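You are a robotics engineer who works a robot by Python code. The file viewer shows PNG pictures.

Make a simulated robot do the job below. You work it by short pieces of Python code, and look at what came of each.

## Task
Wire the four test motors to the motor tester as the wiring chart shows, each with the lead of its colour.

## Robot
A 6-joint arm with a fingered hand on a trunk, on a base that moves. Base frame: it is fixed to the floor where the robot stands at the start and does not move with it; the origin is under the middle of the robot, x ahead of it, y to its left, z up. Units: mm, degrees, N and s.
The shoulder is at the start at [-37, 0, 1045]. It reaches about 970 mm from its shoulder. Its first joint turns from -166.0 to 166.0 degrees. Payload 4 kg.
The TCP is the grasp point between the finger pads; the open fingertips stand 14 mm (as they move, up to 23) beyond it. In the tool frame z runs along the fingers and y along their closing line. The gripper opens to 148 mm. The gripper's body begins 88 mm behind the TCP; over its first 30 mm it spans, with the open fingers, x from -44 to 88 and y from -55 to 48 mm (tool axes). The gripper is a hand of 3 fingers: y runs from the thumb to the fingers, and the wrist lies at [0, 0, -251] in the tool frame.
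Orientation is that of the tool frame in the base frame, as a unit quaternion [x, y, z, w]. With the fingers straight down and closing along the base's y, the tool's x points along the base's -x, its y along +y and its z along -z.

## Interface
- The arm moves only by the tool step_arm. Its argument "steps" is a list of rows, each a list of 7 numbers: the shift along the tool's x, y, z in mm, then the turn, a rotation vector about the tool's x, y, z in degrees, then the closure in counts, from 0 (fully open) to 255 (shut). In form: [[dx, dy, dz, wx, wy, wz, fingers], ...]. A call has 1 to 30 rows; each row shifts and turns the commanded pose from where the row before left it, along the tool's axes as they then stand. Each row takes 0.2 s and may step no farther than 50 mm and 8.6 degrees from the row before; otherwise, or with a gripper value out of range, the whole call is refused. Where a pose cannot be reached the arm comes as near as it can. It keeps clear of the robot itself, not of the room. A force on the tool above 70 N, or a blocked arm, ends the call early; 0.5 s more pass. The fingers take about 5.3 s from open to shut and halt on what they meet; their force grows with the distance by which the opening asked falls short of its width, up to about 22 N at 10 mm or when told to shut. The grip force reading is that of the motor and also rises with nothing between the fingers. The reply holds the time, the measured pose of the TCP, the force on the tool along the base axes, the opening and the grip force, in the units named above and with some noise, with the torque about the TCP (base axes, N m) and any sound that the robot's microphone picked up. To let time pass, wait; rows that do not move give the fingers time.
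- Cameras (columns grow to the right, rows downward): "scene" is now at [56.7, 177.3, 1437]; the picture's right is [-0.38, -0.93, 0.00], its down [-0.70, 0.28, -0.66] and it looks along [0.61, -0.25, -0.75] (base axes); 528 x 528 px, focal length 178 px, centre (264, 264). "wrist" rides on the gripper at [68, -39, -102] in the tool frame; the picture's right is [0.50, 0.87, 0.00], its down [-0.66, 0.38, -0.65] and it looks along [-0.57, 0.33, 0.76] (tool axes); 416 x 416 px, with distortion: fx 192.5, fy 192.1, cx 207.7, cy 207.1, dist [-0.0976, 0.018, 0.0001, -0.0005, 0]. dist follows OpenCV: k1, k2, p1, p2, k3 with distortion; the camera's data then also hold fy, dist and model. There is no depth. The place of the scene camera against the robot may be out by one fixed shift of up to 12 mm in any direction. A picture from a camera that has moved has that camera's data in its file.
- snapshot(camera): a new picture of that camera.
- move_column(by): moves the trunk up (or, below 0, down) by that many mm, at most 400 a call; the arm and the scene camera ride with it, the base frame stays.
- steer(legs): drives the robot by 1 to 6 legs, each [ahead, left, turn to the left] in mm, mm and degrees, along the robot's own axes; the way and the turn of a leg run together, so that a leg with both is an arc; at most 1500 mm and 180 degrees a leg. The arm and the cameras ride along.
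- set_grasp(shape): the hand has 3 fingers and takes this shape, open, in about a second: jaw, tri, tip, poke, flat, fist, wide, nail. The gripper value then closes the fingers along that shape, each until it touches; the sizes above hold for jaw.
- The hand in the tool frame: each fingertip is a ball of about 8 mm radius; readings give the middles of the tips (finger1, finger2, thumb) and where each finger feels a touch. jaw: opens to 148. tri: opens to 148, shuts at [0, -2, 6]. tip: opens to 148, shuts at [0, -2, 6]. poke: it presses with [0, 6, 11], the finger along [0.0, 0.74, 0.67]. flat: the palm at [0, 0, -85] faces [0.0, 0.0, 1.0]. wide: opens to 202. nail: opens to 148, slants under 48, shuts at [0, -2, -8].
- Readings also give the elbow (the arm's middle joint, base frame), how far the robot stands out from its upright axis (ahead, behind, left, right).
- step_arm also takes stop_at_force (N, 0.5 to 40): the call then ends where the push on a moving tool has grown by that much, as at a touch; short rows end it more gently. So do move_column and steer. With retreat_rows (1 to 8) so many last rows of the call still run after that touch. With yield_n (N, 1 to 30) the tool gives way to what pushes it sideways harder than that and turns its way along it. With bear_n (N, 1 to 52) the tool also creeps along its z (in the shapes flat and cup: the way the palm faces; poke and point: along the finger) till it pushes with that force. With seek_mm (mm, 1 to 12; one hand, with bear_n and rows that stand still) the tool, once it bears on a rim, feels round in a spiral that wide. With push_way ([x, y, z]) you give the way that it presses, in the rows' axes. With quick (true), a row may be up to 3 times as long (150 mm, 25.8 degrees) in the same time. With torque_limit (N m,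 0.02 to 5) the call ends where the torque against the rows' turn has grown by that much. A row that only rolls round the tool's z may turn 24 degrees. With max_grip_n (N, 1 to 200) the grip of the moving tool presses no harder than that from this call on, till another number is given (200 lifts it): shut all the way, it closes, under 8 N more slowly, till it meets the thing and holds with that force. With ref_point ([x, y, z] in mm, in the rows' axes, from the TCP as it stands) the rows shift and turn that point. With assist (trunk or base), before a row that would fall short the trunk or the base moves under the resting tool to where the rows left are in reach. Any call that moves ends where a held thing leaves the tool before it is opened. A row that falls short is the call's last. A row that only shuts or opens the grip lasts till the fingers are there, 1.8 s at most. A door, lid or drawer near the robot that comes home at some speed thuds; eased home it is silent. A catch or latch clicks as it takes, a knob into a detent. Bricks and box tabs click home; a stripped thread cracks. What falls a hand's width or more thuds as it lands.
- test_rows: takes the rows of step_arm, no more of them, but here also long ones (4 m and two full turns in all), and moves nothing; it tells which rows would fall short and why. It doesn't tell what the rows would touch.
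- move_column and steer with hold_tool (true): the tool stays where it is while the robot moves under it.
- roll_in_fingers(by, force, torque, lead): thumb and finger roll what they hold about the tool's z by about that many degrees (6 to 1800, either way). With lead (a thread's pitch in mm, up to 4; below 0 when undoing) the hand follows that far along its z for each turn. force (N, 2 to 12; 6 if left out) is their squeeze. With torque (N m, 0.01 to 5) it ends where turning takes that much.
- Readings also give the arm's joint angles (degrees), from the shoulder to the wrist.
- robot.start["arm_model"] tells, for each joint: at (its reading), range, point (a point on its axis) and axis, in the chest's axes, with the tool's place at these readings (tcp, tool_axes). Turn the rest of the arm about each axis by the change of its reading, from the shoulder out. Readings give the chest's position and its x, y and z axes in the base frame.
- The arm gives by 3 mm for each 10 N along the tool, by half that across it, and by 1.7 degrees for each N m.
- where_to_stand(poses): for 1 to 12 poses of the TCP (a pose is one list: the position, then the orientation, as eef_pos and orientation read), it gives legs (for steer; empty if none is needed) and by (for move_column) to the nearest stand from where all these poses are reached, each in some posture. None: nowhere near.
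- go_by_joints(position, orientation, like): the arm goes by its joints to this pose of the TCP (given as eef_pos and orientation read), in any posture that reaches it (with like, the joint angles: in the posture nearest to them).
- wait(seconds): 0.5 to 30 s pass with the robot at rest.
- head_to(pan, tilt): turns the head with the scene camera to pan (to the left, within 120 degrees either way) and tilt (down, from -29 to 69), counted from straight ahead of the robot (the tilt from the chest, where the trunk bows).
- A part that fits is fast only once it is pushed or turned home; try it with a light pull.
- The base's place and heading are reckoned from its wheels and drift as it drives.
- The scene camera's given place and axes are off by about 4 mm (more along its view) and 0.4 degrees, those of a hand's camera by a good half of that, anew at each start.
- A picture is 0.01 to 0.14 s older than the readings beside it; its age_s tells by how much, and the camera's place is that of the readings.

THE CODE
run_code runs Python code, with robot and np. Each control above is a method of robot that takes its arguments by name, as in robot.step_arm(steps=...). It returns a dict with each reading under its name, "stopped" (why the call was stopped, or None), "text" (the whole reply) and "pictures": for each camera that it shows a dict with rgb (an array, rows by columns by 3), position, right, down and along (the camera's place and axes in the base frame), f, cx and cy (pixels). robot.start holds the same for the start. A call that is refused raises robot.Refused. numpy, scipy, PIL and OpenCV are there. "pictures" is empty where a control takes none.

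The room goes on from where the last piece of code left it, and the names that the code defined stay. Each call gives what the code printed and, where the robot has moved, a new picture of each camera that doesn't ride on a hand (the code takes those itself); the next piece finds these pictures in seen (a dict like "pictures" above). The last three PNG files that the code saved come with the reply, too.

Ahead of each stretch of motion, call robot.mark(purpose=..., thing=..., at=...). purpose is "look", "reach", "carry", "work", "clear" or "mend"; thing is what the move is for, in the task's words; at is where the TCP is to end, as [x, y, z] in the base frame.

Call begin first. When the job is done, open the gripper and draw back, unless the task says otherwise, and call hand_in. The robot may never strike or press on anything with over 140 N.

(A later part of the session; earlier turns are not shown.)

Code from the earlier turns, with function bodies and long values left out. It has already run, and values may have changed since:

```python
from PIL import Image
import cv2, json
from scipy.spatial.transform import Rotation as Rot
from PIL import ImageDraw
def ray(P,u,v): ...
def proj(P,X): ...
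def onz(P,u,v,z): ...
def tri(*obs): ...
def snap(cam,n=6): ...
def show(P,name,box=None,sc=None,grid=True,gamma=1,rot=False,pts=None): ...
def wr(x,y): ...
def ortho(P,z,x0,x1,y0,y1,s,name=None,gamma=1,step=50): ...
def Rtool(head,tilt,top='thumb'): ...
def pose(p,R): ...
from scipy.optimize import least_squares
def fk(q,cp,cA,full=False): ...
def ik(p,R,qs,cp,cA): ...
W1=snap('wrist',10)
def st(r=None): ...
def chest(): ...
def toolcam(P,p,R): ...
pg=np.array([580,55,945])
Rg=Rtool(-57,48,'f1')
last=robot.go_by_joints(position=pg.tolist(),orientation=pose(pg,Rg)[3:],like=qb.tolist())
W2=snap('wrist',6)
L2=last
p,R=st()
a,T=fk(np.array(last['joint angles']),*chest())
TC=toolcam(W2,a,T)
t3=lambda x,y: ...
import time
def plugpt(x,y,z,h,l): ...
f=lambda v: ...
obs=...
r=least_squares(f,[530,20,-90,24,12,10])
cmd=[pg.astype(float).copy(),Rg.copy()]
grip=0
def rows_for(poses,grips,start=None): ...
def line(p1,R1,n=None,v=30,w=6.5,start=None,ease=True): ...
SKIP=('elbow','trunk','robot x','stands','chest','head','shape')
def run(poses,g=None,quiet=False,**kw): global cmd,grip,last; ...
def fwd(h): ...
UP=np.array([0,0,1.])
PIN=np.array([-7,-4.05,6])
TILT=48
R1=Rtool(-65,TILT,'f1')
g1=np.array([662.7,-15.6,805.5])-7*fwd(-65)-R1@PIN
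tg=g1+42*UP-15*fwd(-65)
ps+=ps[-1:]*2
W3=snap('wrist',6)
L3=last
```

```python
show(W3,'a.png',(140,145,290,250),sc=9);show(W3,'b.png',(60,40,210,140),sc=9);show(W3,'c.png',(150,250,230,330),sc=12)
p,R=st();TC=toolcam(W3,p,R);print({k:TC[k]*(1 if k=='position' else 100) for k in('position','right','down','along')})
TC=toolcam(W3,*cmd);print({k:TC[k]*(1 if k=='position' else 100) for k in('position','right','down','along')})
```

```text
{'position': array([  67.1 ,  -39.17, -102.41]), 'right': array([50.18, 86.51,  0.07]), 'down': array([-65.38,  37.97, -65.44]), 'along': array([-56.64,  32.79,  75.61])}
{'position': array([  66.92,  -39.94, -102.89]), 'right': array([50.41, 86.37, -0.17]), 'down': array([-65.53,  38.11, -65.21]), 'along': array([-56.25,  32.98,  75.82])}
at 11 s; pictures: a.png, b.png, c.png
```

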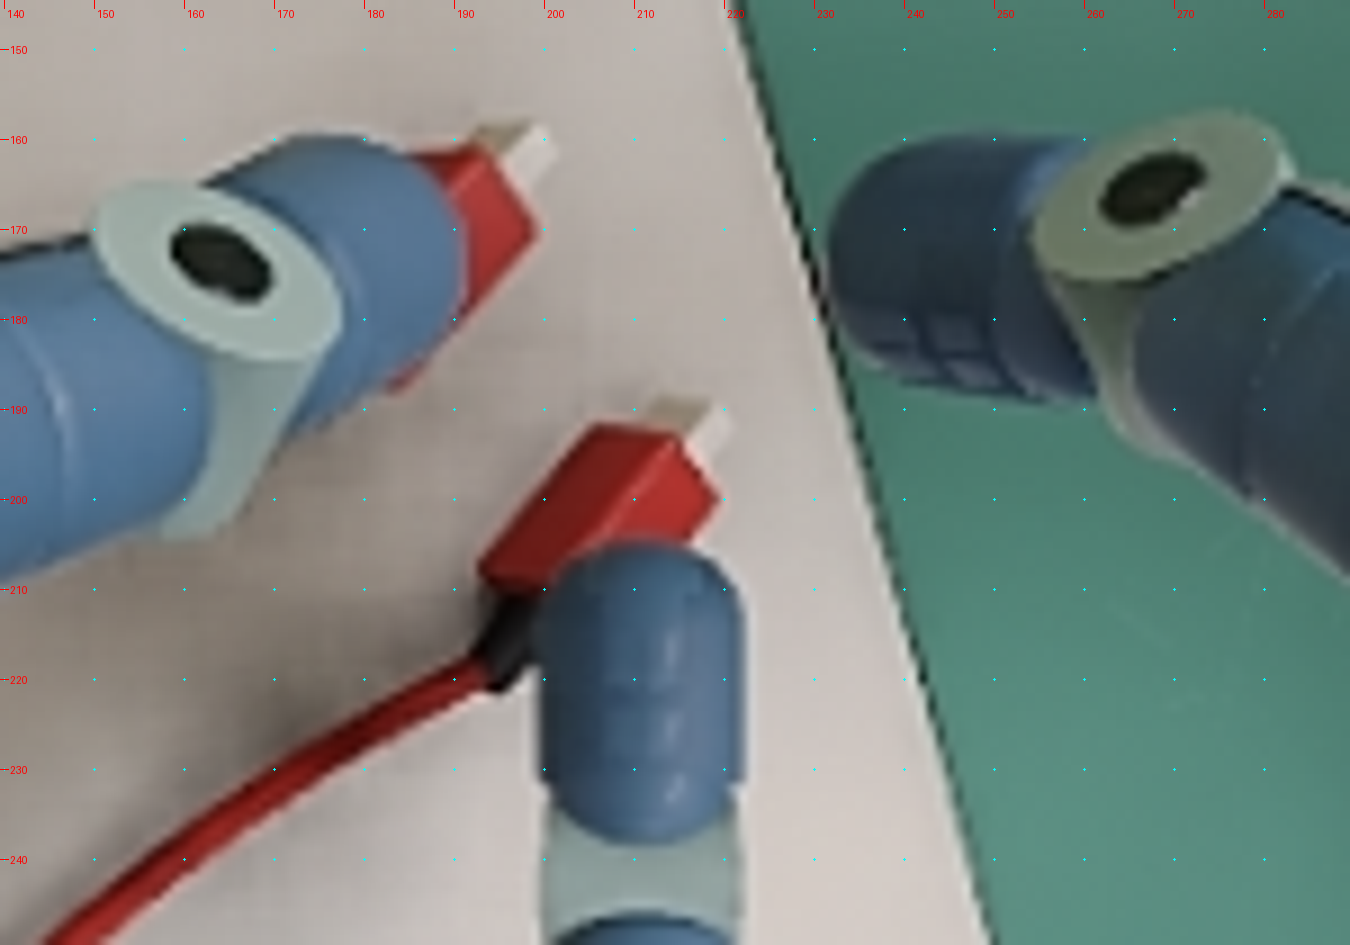

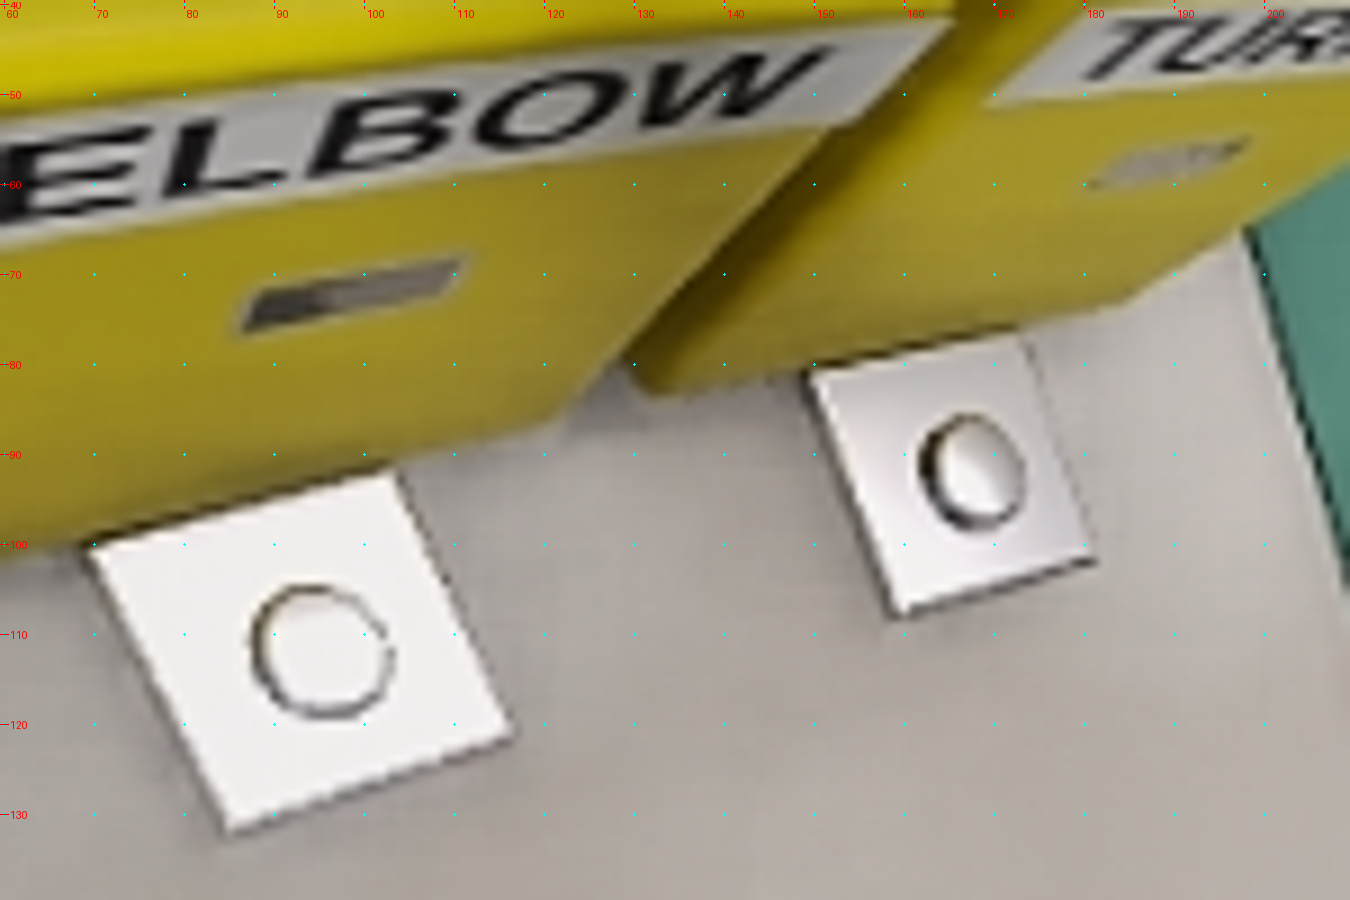

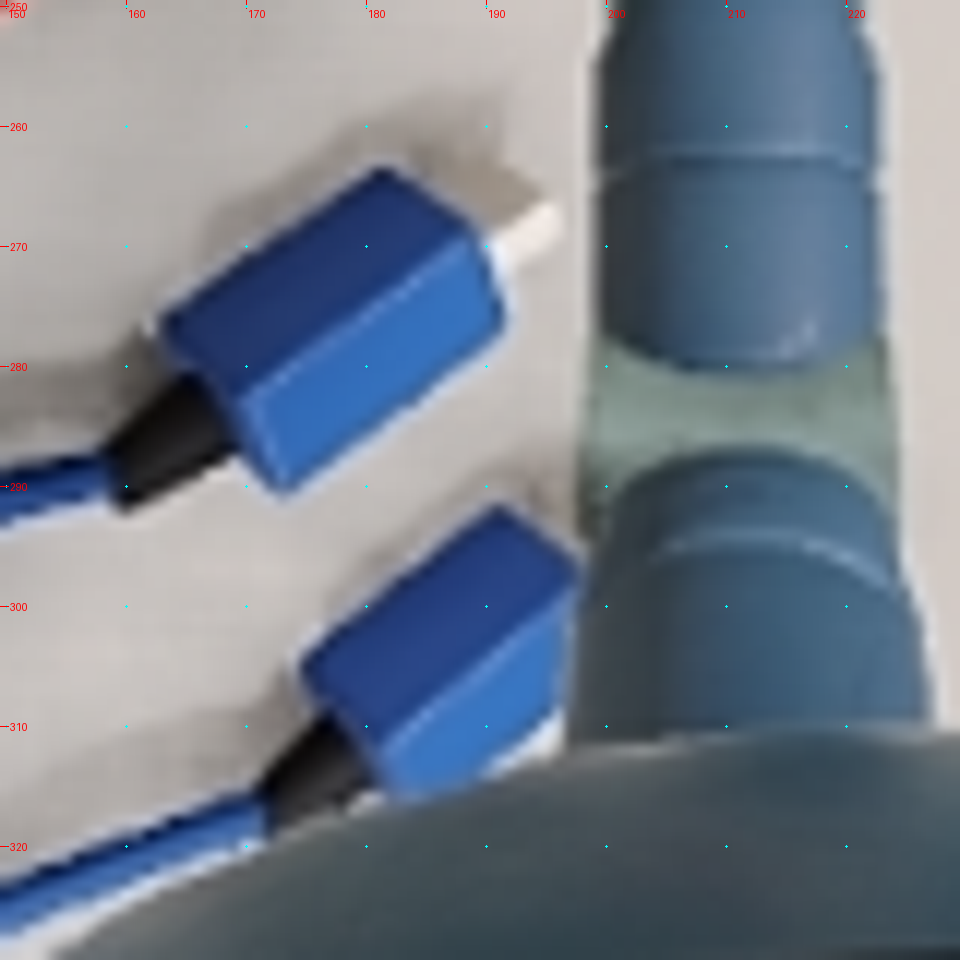

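```python
CN=np.array([67.6,-39.0,-102.0]);_al=np.array([-56.56,32.66,75.72]);_al/=np.linalg.norm(_al);_ri=np.array([.5,.8660,0]);_ri-=_al*(_ri@_al);_ri/=np.linalg.norm(_ri)
CR=np.stack([_ri,np.cross(_al,_ri),_al],1)
def toolpose(P):
    M=np.stack([P['right'],P['down'],P['along']],1);R=Rot.from_matrix(M@CR.T).as_matrix();return P['position']-R@CN,R
def camat(p,R,cal,P=None):
    Q=dict(P or W1);Q['position']=p+R@(CN+CR@cal[:3]);M=R@CR@Rot.from_rotvec(cal[3:6],degrees=True).as_matrix()
    Q['right'],Q['down'],Q['along']=M.T;return Q
views={1:W1,2:W2,3:W3}
feat={
'elbow_slot':{1:(121,193.4),2:(133,27.9),3:(98.6,72.3)},
'turret_slot':{2:(184,34.5),3:(189.3,57.6)},
'rail_slot':{1:(146,200.7),2:(60.8,19)},
'efl':{2:(116.2,67.8),3:(85.2,131.8)},'efr':{2:(135.6,67.5),3:(116.5,121)},
'ebl':{2:(111.2,47),3:(69.3,100.5)},
'tfl':{2:(163.2,67.9),3:(159.4,107.5)},'tfr':{2:(178.1,67.8),3:(181.2,101.4)},'tbl':{2:(159.6,50.2),3:(149.8,81.3)},
'escrew':{1:(126.7,180),2:(124.3,57.4),3:(95.6,112)},'tscrew':{1:(102,173),2:(170.1,59),3:(168.1,91.9)},
'b1e':{1:(147.6,127.5),2:(144,189.7),3:(158.7,289.6)},
'b2e':{1:(154.7,109.4),2:(150.4,219.2),3:(171,317.3)},
'r2e':{1:(115.5,134.7),2:(176.9,147.6),3:(193.5,219)},
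}
names=list(feat)
def circ(c,r,n=24):
    return c
tipsil=[([.1,-23.8,5.8],[(175,159.4),(181,160),(186,163),(190,168),(191.5,174)]),([20.9,11.9,5.6],[(247,159.6),(240,161.2),(235,164.6),(232,169.5),(231.4,174),(233,180),(237,184)]),([-21,12.8,6.4],[(211,204.3),(216,205.6),(220,209.3),(222.2,215),(199.3,215),(202,208.5),(206,205.3)]),
 ([-71,41.2,5.4],[(210.2,249.9),(200.7,258.5),(219.4,258.5)]),([-.3,-82.1,6.1],[(85,116),(104.3,135),(98.5,121.5)]),([71.2,40.4,5.1],[(338,117.6),(318.6,135),(324.5,122.5)])]
def ba(v,ret=False):
    cal=v[:6];rad=v[6];res=[cal[:3]/2.5,cal[3:]/.25,[(rad-8)/.5]];k=7;cams={}
    for i,P in views.items():
        d=v[k:k+6];k+=6;p,R=toolpose(P);cams[i]=camat(p+d[:3],Rot.from_rotvec(d[3:],degrees=True).as_matrix()@R,cal,P);res+=[d[:3]/.5,d[3:]/.08]
    X={}
    for n in names:
        X[n]=v[k:k+3];k+=3
        for i,uv in feat[n].items():res.append((proj(cams[i],X[n])-uv)/.35)
    T=camat(np.zeros(3),np.eye(3),cal)
    for c,pts in tipsil:
        for uv in pts:
            o,d=ray(T,*uv);res.append([(np.linalg.norm(np.cross(np.array(c)-o,d))-rad)/.5])
    if ret:return cams,X
    return np.concatenate(res)
v0=np.r_[np.zeros(6),8,np.zeros(6*len(views)),np.concatenate([tri(*[(views[i],*uv) for i,uv in feat[n].items()])[0] for n in names])]
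r=least_squares(ba,v0,loss='soft_l1');CAL=r.x[:6];print(r.x[:7],r.x[7:25].reshape(-1,6),np.sqrt(np.mean(r.fun**2)),r.fun[-28:])
cams,X=ba(r.x,True)
for n in X:print(n,X[n])
obs=[(3,(1,1,1),(189.4,268.6)),(3,(1,-1,1),(191.8,276.3)),(3,(-1,-1,1),(173.2,291)),(3,(-1,1,1),(169.5,283)),(3,(-1,1,-1),(162.2,276.6)),(3,(1,1,-1),(181.4,263)),
(2,(1,1,1),(169.2,180.6)),(2,(1,-1,1),(170.6,189.2)),(2,(-1,-1,1),(154.6,193.2)),(2,(-1,1,1),(153.3,184.3)),(2,(-1,1,-1),(149.3,183.5))]
tobs=[(3,(1,1,1),(195.6,266.3)),(3,(1,-1,1),(196.5,269.3)),(3,(1,1,-1),(190.7,263))]
def f(v):
    return np.concatenate([proj(cams[i],plugpt(*v[:4],np.array(s)*v[4:7]/2))-uv for i,s,uv in obs]+[proj(cams[i],plugpt(*v[:4],np.array(s)*[v[4]/2+v[7],v[8]/2,v[9]/2]))-uv for i,s,uv in tobs])
r=least_squares(f,[570,20,803,-90,24,12,14,7,4,8]);print(r.x,r.fun)
def onplane(P,u,v,X0,n):
    o,d=ray(P,u,v);return o+d*((X0-o)@n)/(d@n)
for i,uvs in((3,[(89.3,71.6),(112,67.6),(109.3,72.4),(85.8,76.8)]),(2,[(128.3,25),(140.2,26.3),(137.8,30.6),(125.8,29.3)])):
    for uv in uvs:print(i,onplane(cams[i],*uv,X['elbow_slot'],fwd(8.5))-X['elbow_slot'])
T=camat(np.zeros(3),np.eye(3),CAL)
for uv in((107.3,187.8),(164.2,173.8)):print(onplane(T,*uv,np.array([10,0,0]),np.array([1,0,0])))
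```

```text
[-2.53  1.39  1.05  0.06  0.16 -0.17  8.18] [[-0.11  0.08 -0.02  0.    0.01  0.02]
 [ 0.36 -0.08  0.03 -0.   -0.    0.03]
 [-0.2  -0.   -0.01  0.01 -0.01 -0.04]] 0.5976556927431654 [ 2.3   1.04 -0.28 -0.79 -0.64  2.13  0.27 -0.41 -0.78 -1.08 -0.97 -0.98 -0.67 -0.79 -0.61  0.6   1.89  0.48 -0.13  0.33  1.2   2.21 -0.12  1.39 -0.01 -0.88
  0.69 -0.56]
elbow_slot [732.14  44.77 840.68]
turret_slot [741.15 -15.97 839.7 ]
rail_slot [724.3  104.6  840.35]
efl [710.41  52.72 799.03]
efr [713.78  29.7  799.  ]
ebl [730.05  55.92 802.56]
tfl [719.29  -8.69 797.74]
tfr [721.81 -30.17 800.22]
tbl [739.2   -5.08 799.8 ]
escrew [721.32  42.62 801.91]
tscrew [729.63 -17.41 802.81]
b1e [569.21  46.7  806.25]
b2e [529.51  46.2  805.8 ]
r2e [616.3   -9.06 805.95]
[569.17  25.41 806.68 -89.43  23.03  10.96  13.24   8.17   3.36   9.32] [-0.02 -0.04  0.33  0.76 -0.21  0.33  0.03 -0.33  0.41 -0.16  0.46  0.43  0.09  0.27 -0.   -0.19  0.14 -0.31 -0.13  0.05 -0.45  0.2  -0.04 -0.15 -0.16 -0.58
 -0.54 -0.3 ]
3 [-0.79  5.3   3.56]
3 [ 0.93 -6.21  3.07]
3 [ 0.97 -6.49 -3.31]
3 [-0.9   6.   -2.63]
2 [-0.87  5.84  3.52]
2 [ 0.89 -5.95  3.66]
2 [ 0.96 -6.45 -3.9 ]
2 [-0.87  5.85 -3.74]
[ 10.   -52.77 -43.02]
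[ 10.   -33.99 -17.32]
at 11 s; pictures: none, as the robot has not moved
```

```python
from scipy.ndimage import gaussian_filter
DIM=np.array([23.,13.2,11.,8.,9.2,3.3])  # body L,W,H ; blade L,W,H   (plug frame: x forward, y wide, z thin)
def cal(P): return camat(*toolpose(P),CAL,P)
def rays(P,uv):
    K=np.array([[P['f'],0,P['cx']],[0,P['fy'],P['cy']],[0,0,1]])
    xy=cv2.undistortPointsIter(uv.reshape(-1,1,2).astype(float),K,np.array(P['dist']),None,None,(3,30,1e-9)).reshape(uv.shape)
    d=P['along']+xy[...,:1]*P['right']+xy[...,1:]*P['down'];return d/np.linalg.norm(d,axis=-1,keepdims=True)
def Rplug(h,pitch,roll): return Rot.from_euler('ZYX',[h,-pitch,roll],degrees=True).as_matrix()
def fingercaps(tips):
    caps=[]
    for t,a in zip(np.array(tips),(30,150,270)):
        e=np.array([np.cos(np.radians(a)),np.sin(np.radians(a)),0]);r=t@e
        pip=e*np.interp(r,[8,24,82],[47,53,66])+[0,0,np.interp(r,[8,24,82],[-39.5,-42,-45])]
        dip=t+e*np.interp(r,[8,24,82],[12.5,10,-5])+[0,0,np.interp(r,[8,24,82],[-18.5,-20,-20])]
        caps+=[(t,dip,9.),(dip,pip,10.),(pip,e*36+[0,0,-85],12.)]
    return caps
def fingerdepth(P,d,tips,pad=.6):
    p,R=toolpose(P['raw']);o=P['position'];D=np.full(d.shape[:-1],1e9)
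    for a,b,r in fingercaps(tips):
        for t in np.linspace(0,1,10):
            c=p+R@(a+(b-a)*t)-o;s=d@c;D=np.where((c@c-s*s<(r+pad)**2)&(s<D),s,D)
    return D
def C(P,L):
    Q=cal(P);Q['raw']=P;Q['tips']=L['fingertips'];return Q
def raybox(o,d,lo,hi):
    t1=(lo-o)/d;t2=(hi-o)/d;tn=np.minimum(t1,t2);a=tn.argmax(-1);tn=tn.max(-1);tf=np.maximum(t1,t2).min(-1)
    return np.where(tn<tf,tn,1e9),a
def render(o,d,c,R,dim):
    o=R.T@(o-c);d=d@R;h=dim[:3]/2
    t,a=raybox(o,d,-h,h);lab=np.where(t<1e8,1+a,0)
    t2,a=raybox(o,d,np.array([h[0],-dim[4]/2,-dim[5]/2]),np.array([h[0]+dim[3],dim[4]/2,dim[5]/2]));lab=np.where(t2<t,4+a,lab);t=np.minimum(t,t2)
    k=(4.2-2.7)/9.5;r0=4.2+k*(o[0]+h[0]);A=d[...,1]**2+d[...,2]**2-(k*d[...,0])**2;B=o[1]*d[...,1]+o[2]*d[...,2]-r0*k*d[...,0];Cc=o[1]**2+o[2]**2-r0**2
    q=B*B-A*Cc;t3=(-B-np.sqrt(np.maximum(q,0)))/A;x=o[0]+t3*d[...,0];t3=np.where((q>0)&(x<-h[0])&(x>-h[0]-9.5),t3,1e9)
    t4=(-h[0]-9.5-o[0])/d[...,0];t4=np.where((o[1]+t4*d[...,1])**2+(o[2]+t4*d[...,2])**2<2.7**2,t4,1e9);t3=np.minimum(t3,t4)
    return np.where(t3<t,7,lab),np.minimum(t,t3)
def corners(c,R,dim):
    S=np.array([[a,b,e] for a in(-1,1) for b in(-1,1) for e in(-1,1)])
    return c+(S*dim[:3]/2)@R.T, c+(S*dim[3:]/2+[dim[0]/2+dim[3]/2,0,0])@R.T
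class View:
    def __init__(s,P,c,R,ss=4,m=4):
        uv=proj(P,np.vstack(list(corners(c,R,DIM))+[c-R[:,0]*20]));lo=np.clip(np.floor(uv.min(0))-m-2,0,415).astype(int);hi=np.clip(np.ceil(uv.max(0))+m+2,1,416).astype(int)
        s.P=P;s.lo=lo;s.hi=hi;s.ss=ss;s.w,s.h=hi-lo
        g=np.stack(np.meshgrid(lo[0]-.5+(np.arange(s.w*ss)+.5)/ss,lo[1]-.5+(np.arange(s.h*ss)+.5)/ss),-1)
        s.d=rays(P,g+np.random.RandomState(0).uniform(-.5,.5,g.shape)/ss)
        lab,t=render(P['position'],s.d,c,R,DIM);D=fingerdepth(P,s.d,P['tips'])
        dn=lambda a:a.reshape(s.h,ss,s.w,ss).mean((1,3))
        near=cv2.dilate((dn(lab>0)>0).astype(np.uint8),cv2.getStructuringElement(cv2.MORPH_ELLIPSE,(2*m+1,2*m+1)))>0
        dist=np.linalg.norm(c-P['position']);s.mask=near&(dn(D<dist+1)==0)
        s.far=dn((D>=dist+1)&(D<1e8)&(fingerdepth(P,s.d,P['tips'],-.3)<1e8));s.farm=(D>=dist+1)&(fingerdepth(P,s.d,P['tips'],-.3)<1e8)
        s.im=cv2.cvtColor(P['rgb'][lo[1]:hi[1],lo[0]:hi[0]].astype(np.float32),cv2.COLOR_RGB2YCrCb);s.dn=dn
        s.gx,s.gy=np.meshgrid(np.linspace(-1,1,s.w),np.linspace(-1,1,s.h))
    def res(s,c,R,dim,bl=0):
        lab,_=render(s.P['position'],s.d,c,R,dim)
        B=[s.dn(lab==k) for k in range(1,8)];b=s.dn((lab==0)&~s.farm);B=np.stack(B+[b,b*s.gx,b*s.gy,s.dn((lab==0)&s.farm)],-1);out=[]
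        for ch,sg in(([0],.45),([1,2],1.0)):
            sg=np.hypot(sg,bl+.5);A=gaussian_filter(B,(sg,sg,0))[s.mask];y=gaussian_filter(s.im[...,ch],(bl+.5,bl+.5,0))[s.mask];mu=y.mean(0)
            x=np.linalg.solve(A.T@A+.03*np.eye(A.shape[1]),A.T@(y-mu));out.append((A@x+mu-y).ravel())
        return np.concatenate(out)
def gn(f,v,steps,it=8,sc=8):
    v=np.array(v,float);steps=np.array(steps,float);cost=lambda r:np.log1p((r/sc)**2).sum();r=f(v)
    for _ in range(it):
        J=np.stack([(f(v+e)-f(v-e))/2 for e in np.diag(steps)],1);w=1/(1+(r/sc)**2)
        d=-np.linalg.solve((J.T*w)@J+1e-1*np.eye(len(v)),(J.T*w)@r)*steps;best=None
        for a in(2,1,.4):
            r2=f(v+a*d)
            if cost(r2)<cost(r):best=a;r=r2
        if best is None:break
        v=v+best*d
    return v,float(np.sqrt(np.mean(r**2)))
def fitplug(Ps,v,free=(0,1,3),dims=False):
    # v = x,y,z,heading,pitch,roll
    v=np.r_[v[:6],DIM].astype(float);free=list(free)+([6,7,8,9,10,11] if dims else []);stp=np.array([.25,.25,.25,1,1,2]+[.3]*6)
    for bl,m in((1.5,7),(0,3)):
        Vs=[View(P,v[:3],Rplug(*v[3:6]),m=m,ss=3 if bl else 4) for P in Ps]
        def f(x):
            u=v.copy();u[free]=x;return np.concatenate([V.res(u[:3],Rplug(*u[3:6]),u[6:],bl) for V in Vs])
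        v[free],e=gn(f,v[free],stp[free]*(2 if bl else 1))
    return (v if dims else v[:6]),round(e,1)
EDG=[(i,j) for i in range(8) for j in range(i) if bin(i^j).count('1')==1]
def overlay(P,vs,name,box=None,pts=[],gamma=1,sc=None):
    if box is None:
        uv=proj(P,np.array([v[:3] for v in vs]+list(pts)));lo=np.clip(uv.min(0)-35,0,416).astype(int);hi=np.clip(uv.max(0)+35,0,416).astype(int);box=(*lo,*hi)
    box=tuple(int(b) for b in box);sc=sc or max(1,int(900/max(box[2]-box[0],box[3]-box[1])));show(P,name,box,sc,gamma=gamma,pts=[proj(P,p) for p in pts]);I=Image.open(name);d=ImageDraw.Draw(I)
    for v in vs:
        for X in corners(np.array(v[:3]),Rplug(*v[3:6]),DIM):
            uv=(proj(P,X)-box[:2]+.5)*sc
            for i,j in EDG:d.line((*uv[i],*uv[j]),fill=(0,255,0))
    I.save(name)
C2=C(W2,L2);C3=C(W3,L3);t0=time.time()
print(fitplug([C2,C3],[569.2,25.4,806.7,-89.4,0,90],free=(0,1,2,3),dims=True))
r2,e=fitplug([C2,C3],[625,-28,806.7,-66,0,90],free=(0,1,2,3));print(r2,e)
r1,e=fitplug([C2,C3],[661,-12,806.7,-66,0,90],free=(0,1,2,3));print(r1,e,time.time()-t0)
overlay(C3,[r1,r2],'a.png');overlay(C2,[r1,r2],'b.png')
```

```text
(array([568.35,  24.94, 804.91, -90.04,   0.  ,  90.  ,  23.75,  13.87,  11.28,   5.82,  17.65,  11.69]), 9.5)
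[624.29 -29.01 803.89 -65.37   0.    90.  ] 9.1
[660.64 -12.21 804.76 -64.85   0.    90.  ] 7.0 5.342286586761475
at 11 s; pictures: a.png, b.png
```

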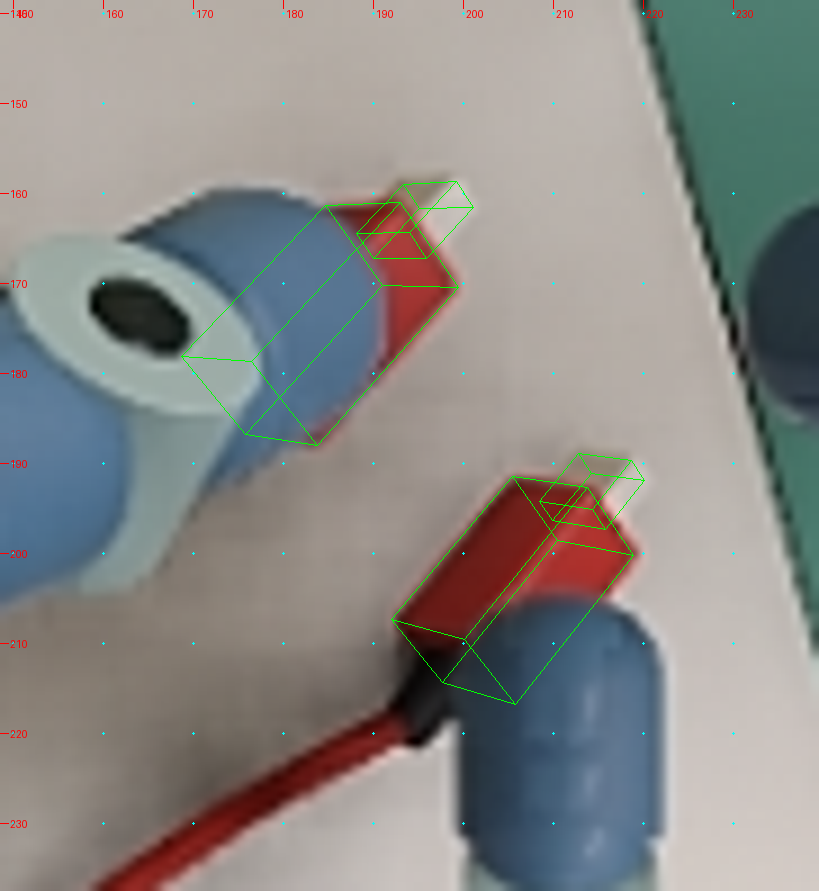

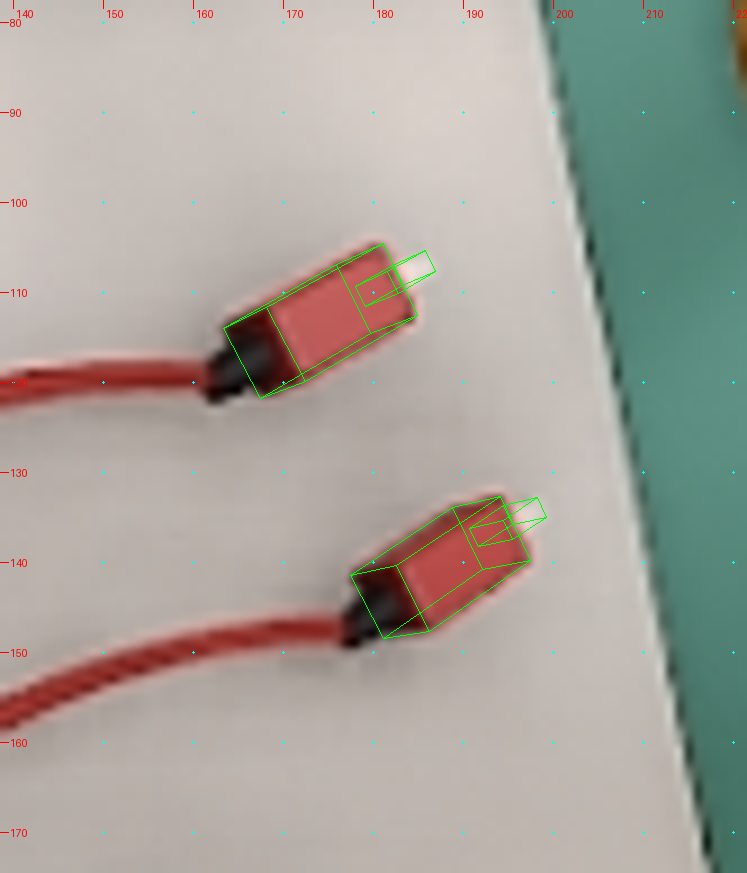

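```python
DIM=np.array([23.7,13.8,11.4,8.,9.2,3.3])
def left(h): return fwd(h+90)
def Rhand(h,roll=0,tilt=None): return Rot.from_rotvec(fwd(h)*roll,degrees=True).as_matrix()@Rtool(h,tilt or TILT,'f1')
h=-65.3;Rr=Rhand(h,7);F2=np.array(last['fingertips'][1])
ball=np.array([624.2,-28.2,805.5+6.9+8])-2.2*left(h)-2*fwd(h)
tg=ball+5*UP-Rr@F2
robot.mark(purpose='reach',thing='red lead, first plug',at=(tg-5*UP).tolist())
ps=line(tg+8*UP+3*left(h),Rr,n=5);ps+=line(tg,Rr,n=2,start=ps[-1])
run(ps,200)
def look(n=4):
    return C(snap('wrist',n),last)
C4=look()
r2,e=fitplug([C2,C3,C4],r2,free=(0,1,2,3));print(r2,e)
print(fitplug([C4],r2));print(fitplug([C2,C4],r2,free=(0,1,2,3)));print(fitplug([C3,C4],r2,free=(0,1,2,3)))
p,R=toolpose(C4['raw']);print(p-cmd[0],p+R@F2)
overlay(C4,[r2],'a.png',box=(140,150,270,260))
```

```text
time_s: 12.5
eef_pos: [639.3, -21.4, 840.6]
orientation: [0.861, -0.298, 0.315, 0.265]
force: [1.0, -0.4, 0.8]
moment: [-0.02, 0.0, -0.03]
finger_gap: 32.0
finger_force: 0.0
fingertips: [[20.9, 11.9, 5.6], [-21.0, 12.8, 6.4], [0.1, -23.8, 5.8]]
joint angles: [-30.0, 36.1, 0.0, 103.6, 109.8, -58.9, 31.5]
joints allow a turn about the tool's z of: [140.0, -200.0]
  off plan [-1.39  0.46 -0.37] [-0.35  0.11  0.11]
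[624.27 -29.05 804.09 -64.92   0.    90.  ] 8.4
(array([624.4 , -29.2 , 804.09, -63.82,   0.  ,  90.  ]), 7.1)
(array([624.33, -29.46, 803.53, -64.59,   0.  ,  90.  ]), 7.4)
(array([624.64, -28.32, 805.12, -64.42,   0.  ,  90.  ]), 9.1)
[-0.78  0.68 -0.6 ] [620.53 -26.73 824.91]
at 12 s; pictures: scene, a.png
```

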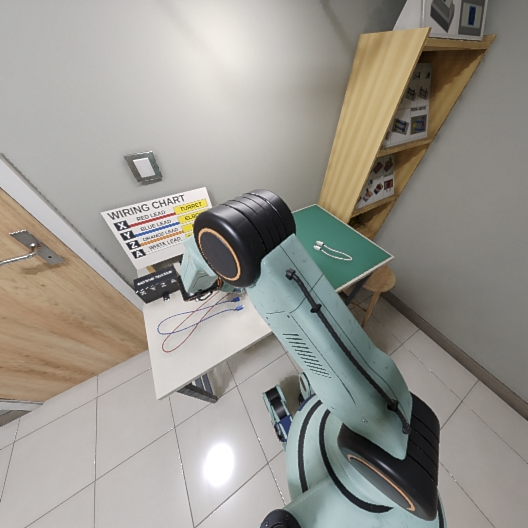

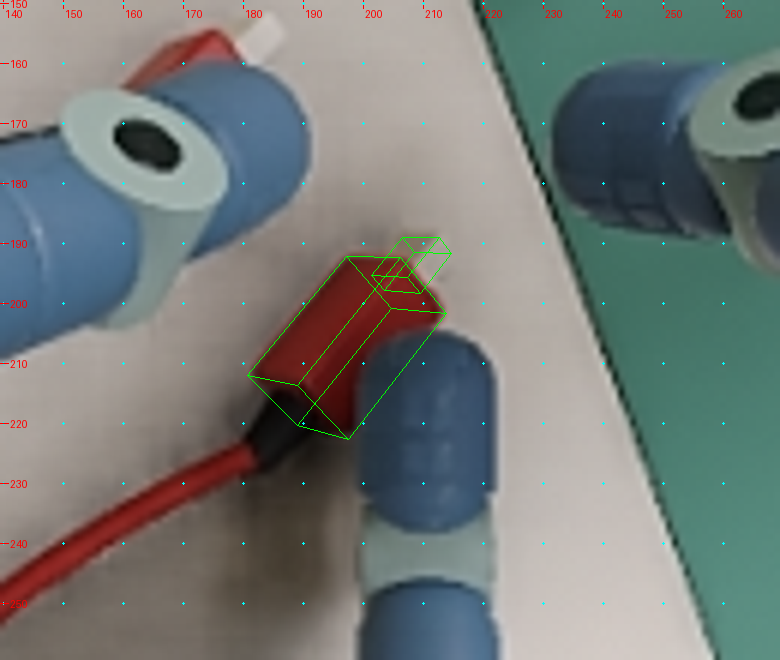

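```python
robot.mark(purpose='work',thing='red lead, first plug (roll it flat)',at=(cmd[0]-8*UP-20*left(h)).tolist())
ps=line(cmd[0]-3*UP+.4*left(h),Rr,n=1);ps+=line(cmd[0]-10*UP+.4*left(h),Rr,n=7,start=ps[-1],ease=False)
run(ps,200,stop_at_force=2.0)
C5=look();p,R=toolpose(C5['raw']);print(p,p+R@np.array(last['fingertips'][1]))
v,e=fitplug([C5],r2,free=(0,1,3,5));print(v,e)
overlay(C5,[v],'a.png',box=(140,150,270,260))
```

```text
time_s: 13.6
eef_pos: [640.9, -21.2, 838.5]
orientation: [0.861, -0.298, 0.315, 0.265]
force: [0.3, -0.5, 2.0]
moment: [0.0, 0.07, 0.01]
finger_gap: 31.8
finger_force: 0.0
fingertips: [[20.9, 11.9, 5.6], [-19.8, 11.5, 6.1], [0.1, -23.8, 5.8]]
touch: [-, [-26.2, 11.2, 11.2], -]
joint angles: [-30.0, 36.5, 0.0, 103.4, 109.7, -58.8, 31.6]
joints allow a turn about the tool's z of: [140.0, -200.0]
stopped in row 3: the force on the tool changed by as much as was asked; the commanded pose now lies on the row's line, as far along as the tool got
  off plan [-0.16  0.49  7.53] [-0.35  0.11  0.11]
[640.41 -20.89 836.42] [622.53 -25.79 821.66]
[624.76 -28.12 804.09 -62.87   0.    92.24] 7.0
at 14 s; pictures: scene, a.png
```

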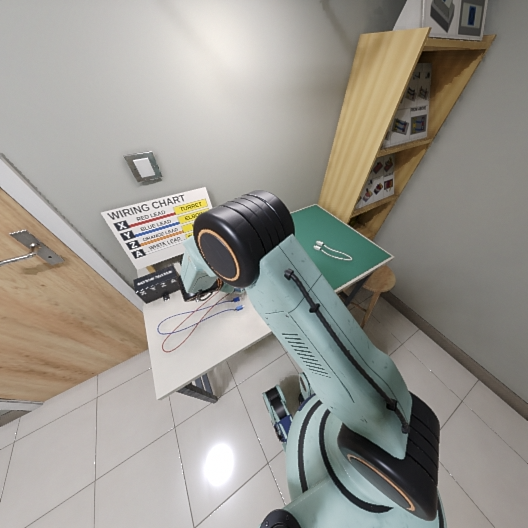

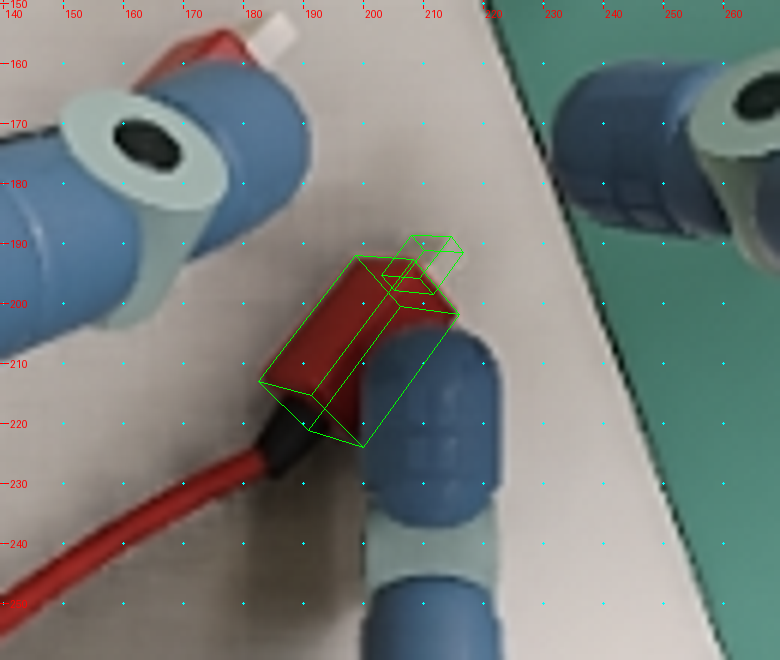

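```python
cmd=[np.r_[ps[-1][0][:2],837.4],Rr.copy()]
p0=cmd[0].copy()
ps=[(p0-u*left(h)+z*UP,Rr) for u,z in((2,-.4),(5,-.5),(8.5,-.5),(12,-.6),(15.5,-1.2),(19,-2.2),(22,-3.4),(24,-4))]
run(ps,200)
C6=look();p,R=toolpose(C6['raw']);print(p,p+R@np.array(last['fingertips'][1]))
show(C6,'a.png',box=(120,130,270,260))
```

```text
time_s: 15.5
eef_pos: [618.2, -31.8, 834.4]
orientation: [0.861, -0.298, 0.315, 0.265]
force: [-0.6, 0.0, -0.5]
moment: [0.01, 0.03, 0.01]
finger_gap: 32.6
finger_force: 0.0
fingertips: [[20.9, 11.9, 5.6], [-20.7, 12.0, 6.2], [0.1, -23.8, 5.8]]
joint angles: [-30.1, 34.8, 0.0, 108.6, 107.6, -57.7, 35.7]
joints allow a turn about the tool's z of: [130.0, -200.0]
  off plan [-1.05 -0.08  1.  ] [-0.35  0.11  0.11]
[619.34 -31.62 833.4 ] [600.62 -36.6  818.04]
at 16 s; pictures: scene, a.png
```

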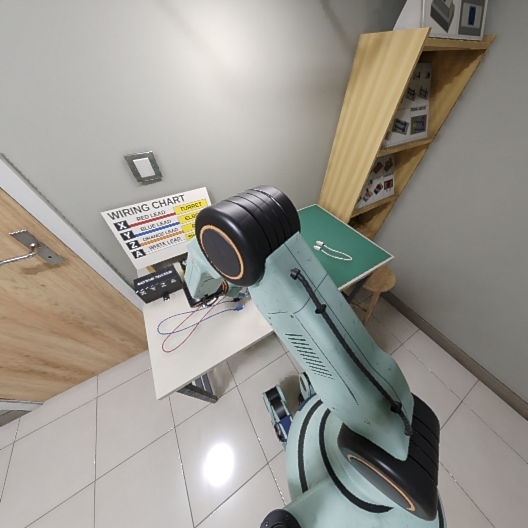

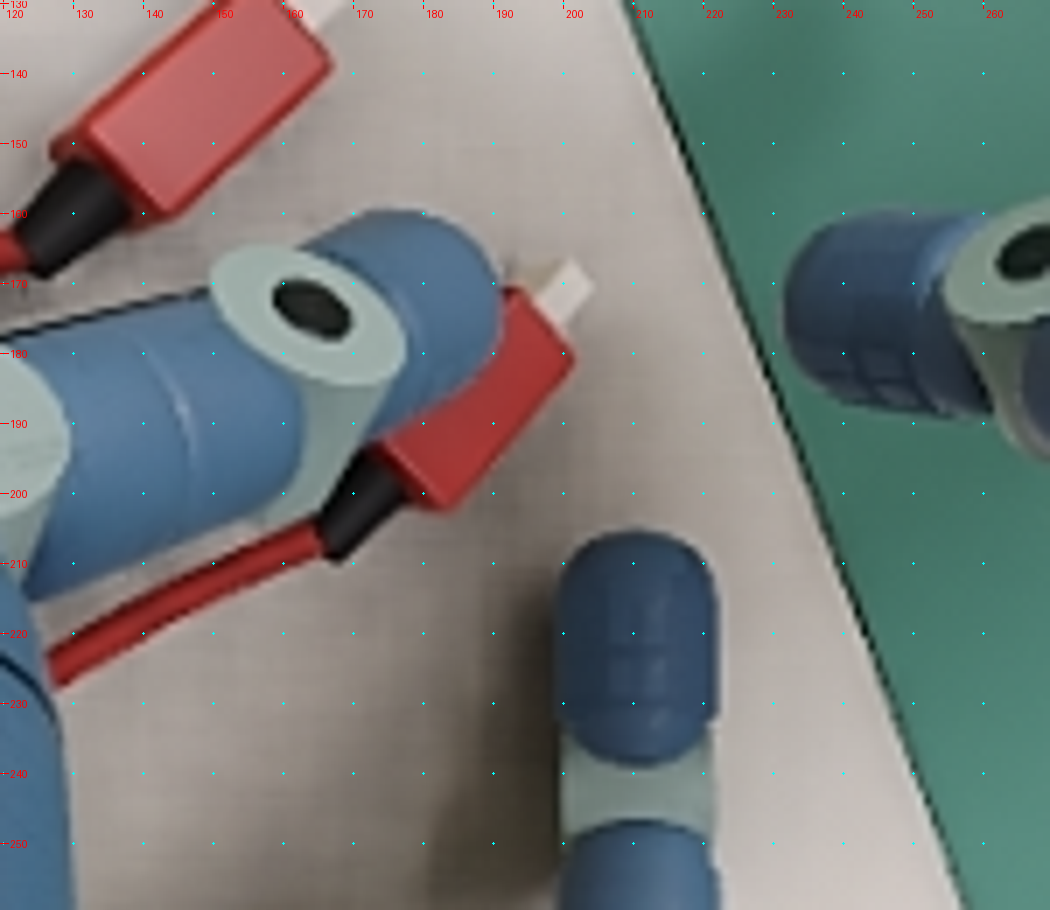

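```python
v,e=fitplug([C6],r2,free=(0,1,3));print(v,e)
print(fitplug([C6],v,free=(0,1,3,5)))
v1,e=fitplug([C6],r1,free=(0,1,3));print(v1,e,r1)
print(fitplug([C6,C3],r1,free=(0,1,2,3)))
overlay(C6,[v,v1],'a.png',box=(110,100,240,230))
show(C6,'b.png',sc=3)
```

```text
[625.45 -29.65 804.09 -65.81   0.    90.  ] 7.6
(array([625.67, -29.6 , 804.09, -65.46,   0.  ,  93.35]), 7.2)
[661.66 -12.07 804.76 -65.38   0.    90.  ] 8.4 [660.64 -12.21 804.76 -64.85   0.    90.  ]
(array([661.36, -11.29, 806.48, -65.73,   0.  ,  90.  ]), 7.9)
at 16 s; pictures: a.png, b.png
```

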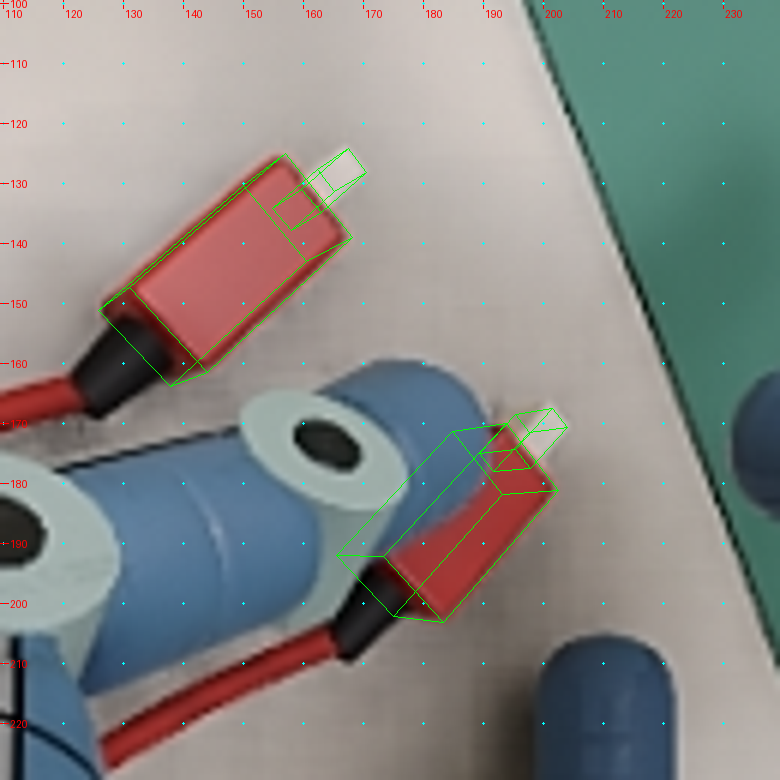

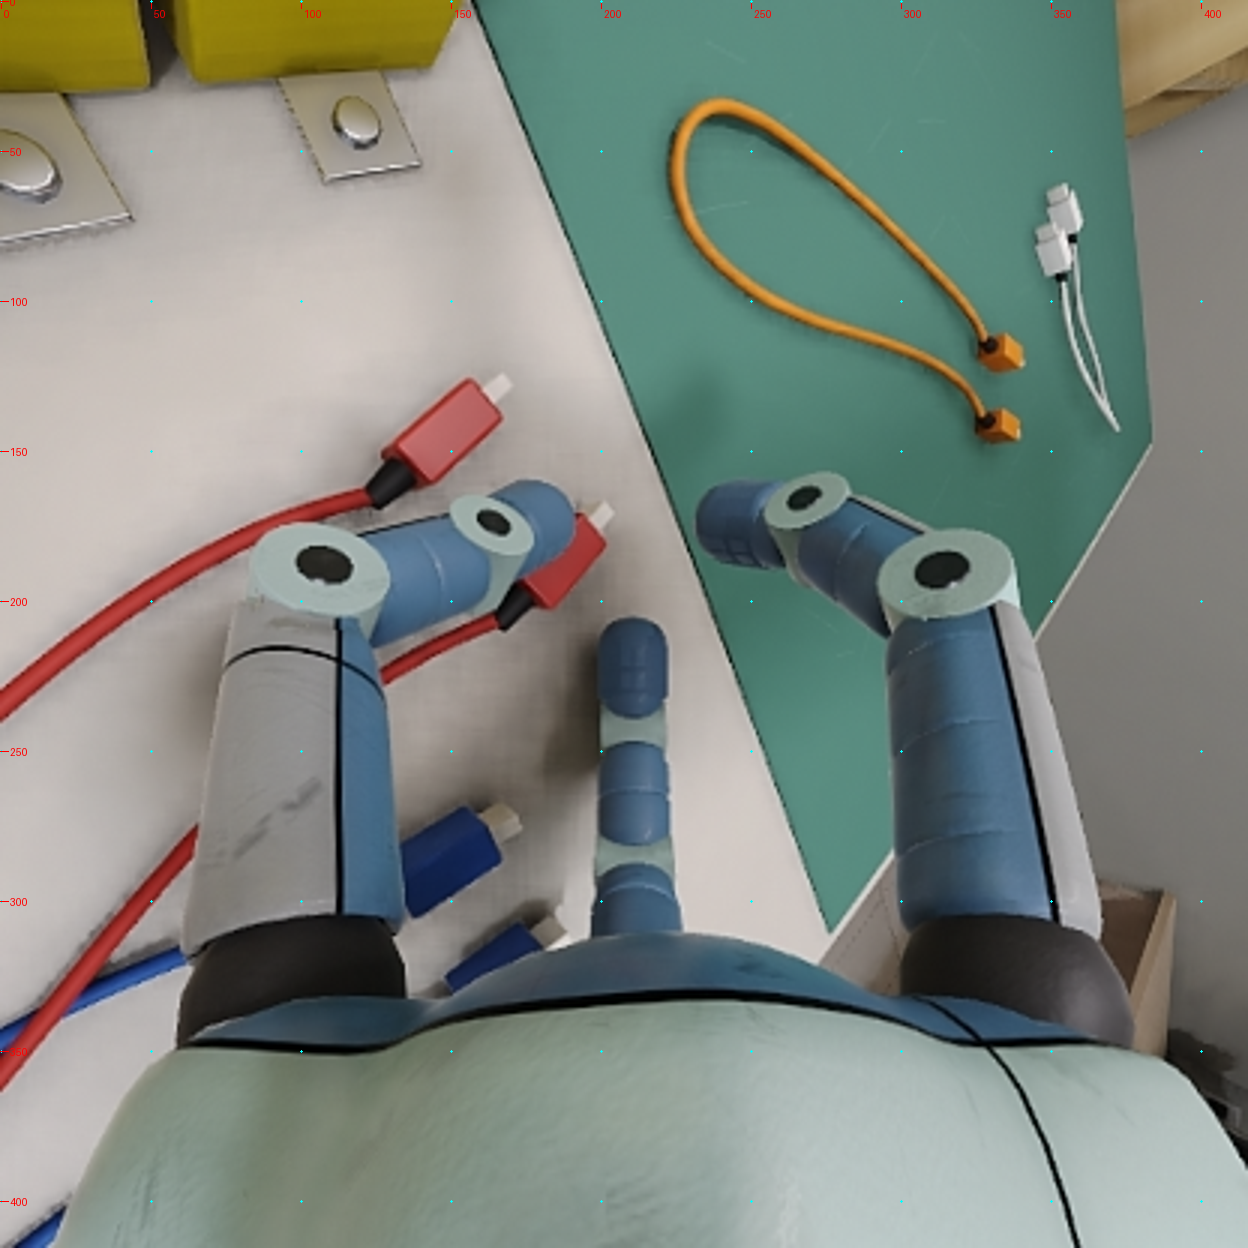

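```python
DIM=np.array([23.3,13.5,11.2,7.8,9.2,3.3]);ZT=800.
for Cx in(C4,C5,C6):print(fitplug([Cx],[625.5,-27.5,806.7,-65.5,0,90]))
r2,e=fitplug([C4,C5,C6],[625.5,-27.5,806.7,-65.5,0,90]);print(r2)
F2=np.array(last['fingertips'][1])
ball=np.r_[r2[:2],821.7]-1.7*left(h)-2*fwd(h);p0=ball-Rr@F2
robot.mark(purpose='mend',thing='red lead, first plug (roll it flat)',at=(p0-22*left(h)-6*UP).tolist())
ps=[(p0-u*left(h)+z*UP,Rr) for u,z in((16,2),(6,4),(0,3),(0,1),(0,-1),(0,-2),(2,-2),(5,-2),(8.5,-2),(12,-2.3),(15,-3.2))]
run(ps,200)
C7=look();p,R=toolpose(C7['raw']);b=p+R@np.array(last['fingertips'][1]);print(p,b,(b-ball)@left(h))
show(C7,'a.png',box=(110,100,270,260))
```

```text
(array([625.2 , -27.7 , 806.7 , -63.65,   0.  ,  90.  ]), 7.1)
(array([625.7 , -26.53, 806.7 , -63.1 ,   0.  ,  90.  ]), 7.1)
(array([625.92, -28.28, 806.7 , -65.83,   0.  ,  90.  ]), 7.5)
[625.56 -27.74 806.7  -64.5    0.    90.  ]
time_s: 18.2
eef_pos: [628.3, -27.9, 833.7]
orientation: [0.862, -0.299, 0.314, 0.261]
force: [0.3, -1.3, -0.2]
moment: [-0.01, 0.02, 0.0]
finger_gap: 33.1
finger_force: 0.0
fingertips: [[20.9, 11.9, 5.6], [-25.3, 12.7, 6.5], [0.1, -23.8, 5.8]]
joint angles: [-29.9, 35.5, 0.0, 106.6, 108.4, -57.7, 34.3]
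joints allow a turn about the tool's z of: [130.0, -200.0]
  off plan [ 0.08  0.12 -0.24] [0.15 0.08 0.16]
[628.71 -27.62 832.76] [606.77 -31.55 814.14] -16.967675107563892
at 18 s; pictures: scene, a.png
```

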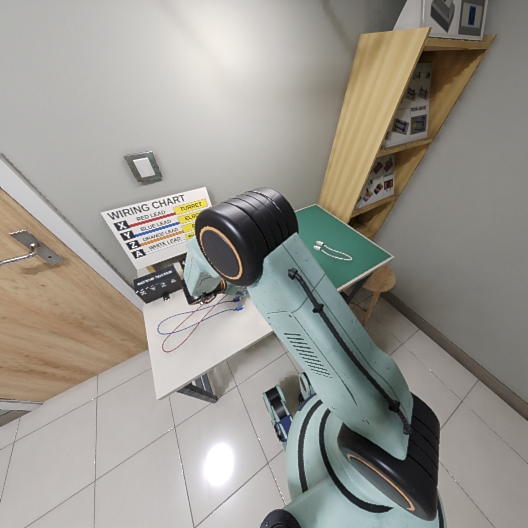

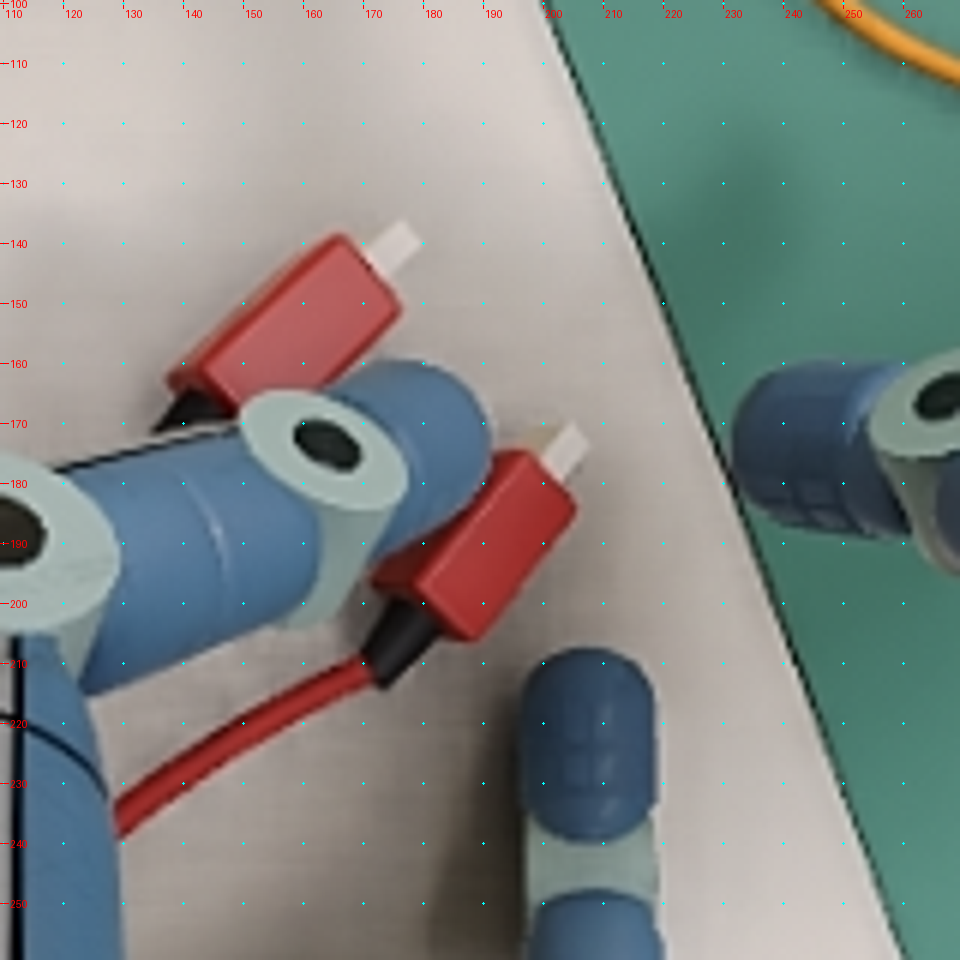

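```python
v,e=fitplug([C7],[631,-25,806.7,-65.5,0,90]);print(v,e,(v[:3]-r2[:3])@left(h),(v[:3]-r2[:3])@fwd(h))
v1,e=fitplug([C7],[661.4,-11.2,806.7,-65.5,0,90]);print(v1,e)
print(last['text'])
d=Rr@(np.array(last['fingertips'][1])-F2);print(d@fwd(h),d@left(h),d[2])
d=Rr@(np.array([-19.8,11.5,6.1])-[-21,12.8,6.4]);print(d@fwd(h),d@left(h),d[2])
overlay(C7,[v,v1],'a.png',box=(120,120,230,230))
```

```text
[631.51 -26.16 806.7  -62.8    0.    90.  ] 7.0 6.067827204641362 1.048068290496601
[661.25 -11.06 806.7  -65.16   0.    90.  ] 5.8
time_s: 18.2
eef_pos: [628.3, -27.9, 833.7]
orientation: [0.862, -0.299, 0.314, 0.261]
force: [0.3, -1.3, -0.2]
moment: [-0.01, 0.02, 0.0]
finger_gap: 33.1
finger_force: 0.0
shape: tip
fingertips: [[20.9, 11.9, 5.6], [-25.3, 12.7, 6.5], [0.1, -23.8, 5.8]]
joint angles: [-29.9, 35.5, 0.0, 106.6, 108.4, -57.7, 34.3]
elbow: [370.8, 13.9, 1283.4]
joints allow a turn about the tool's z of: [130.0, -200.0]
trunk travel left (down, up): [-196.0, 120.0]
robot x, y, heading: [139.2, -108.4, -0.6]
stands out: [536.0, 309.0, 356.0, 260.0]
chest position: [74.9, -110.2, 1049.3]
chest axes: [[0.9836, -0.0054, -0.1802], [0.0055, 1.0, 0.0], [0.1802, -0.001, 0.9836]]
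head pan, tilt: [-22.2, 48.9]
-2.208487716490883 -2.5309980445441367 -3.2336714280555245
0.03750258249127087 1.6532537042870048 0.6966676004866195
at 18 s; pictures: a.png
```

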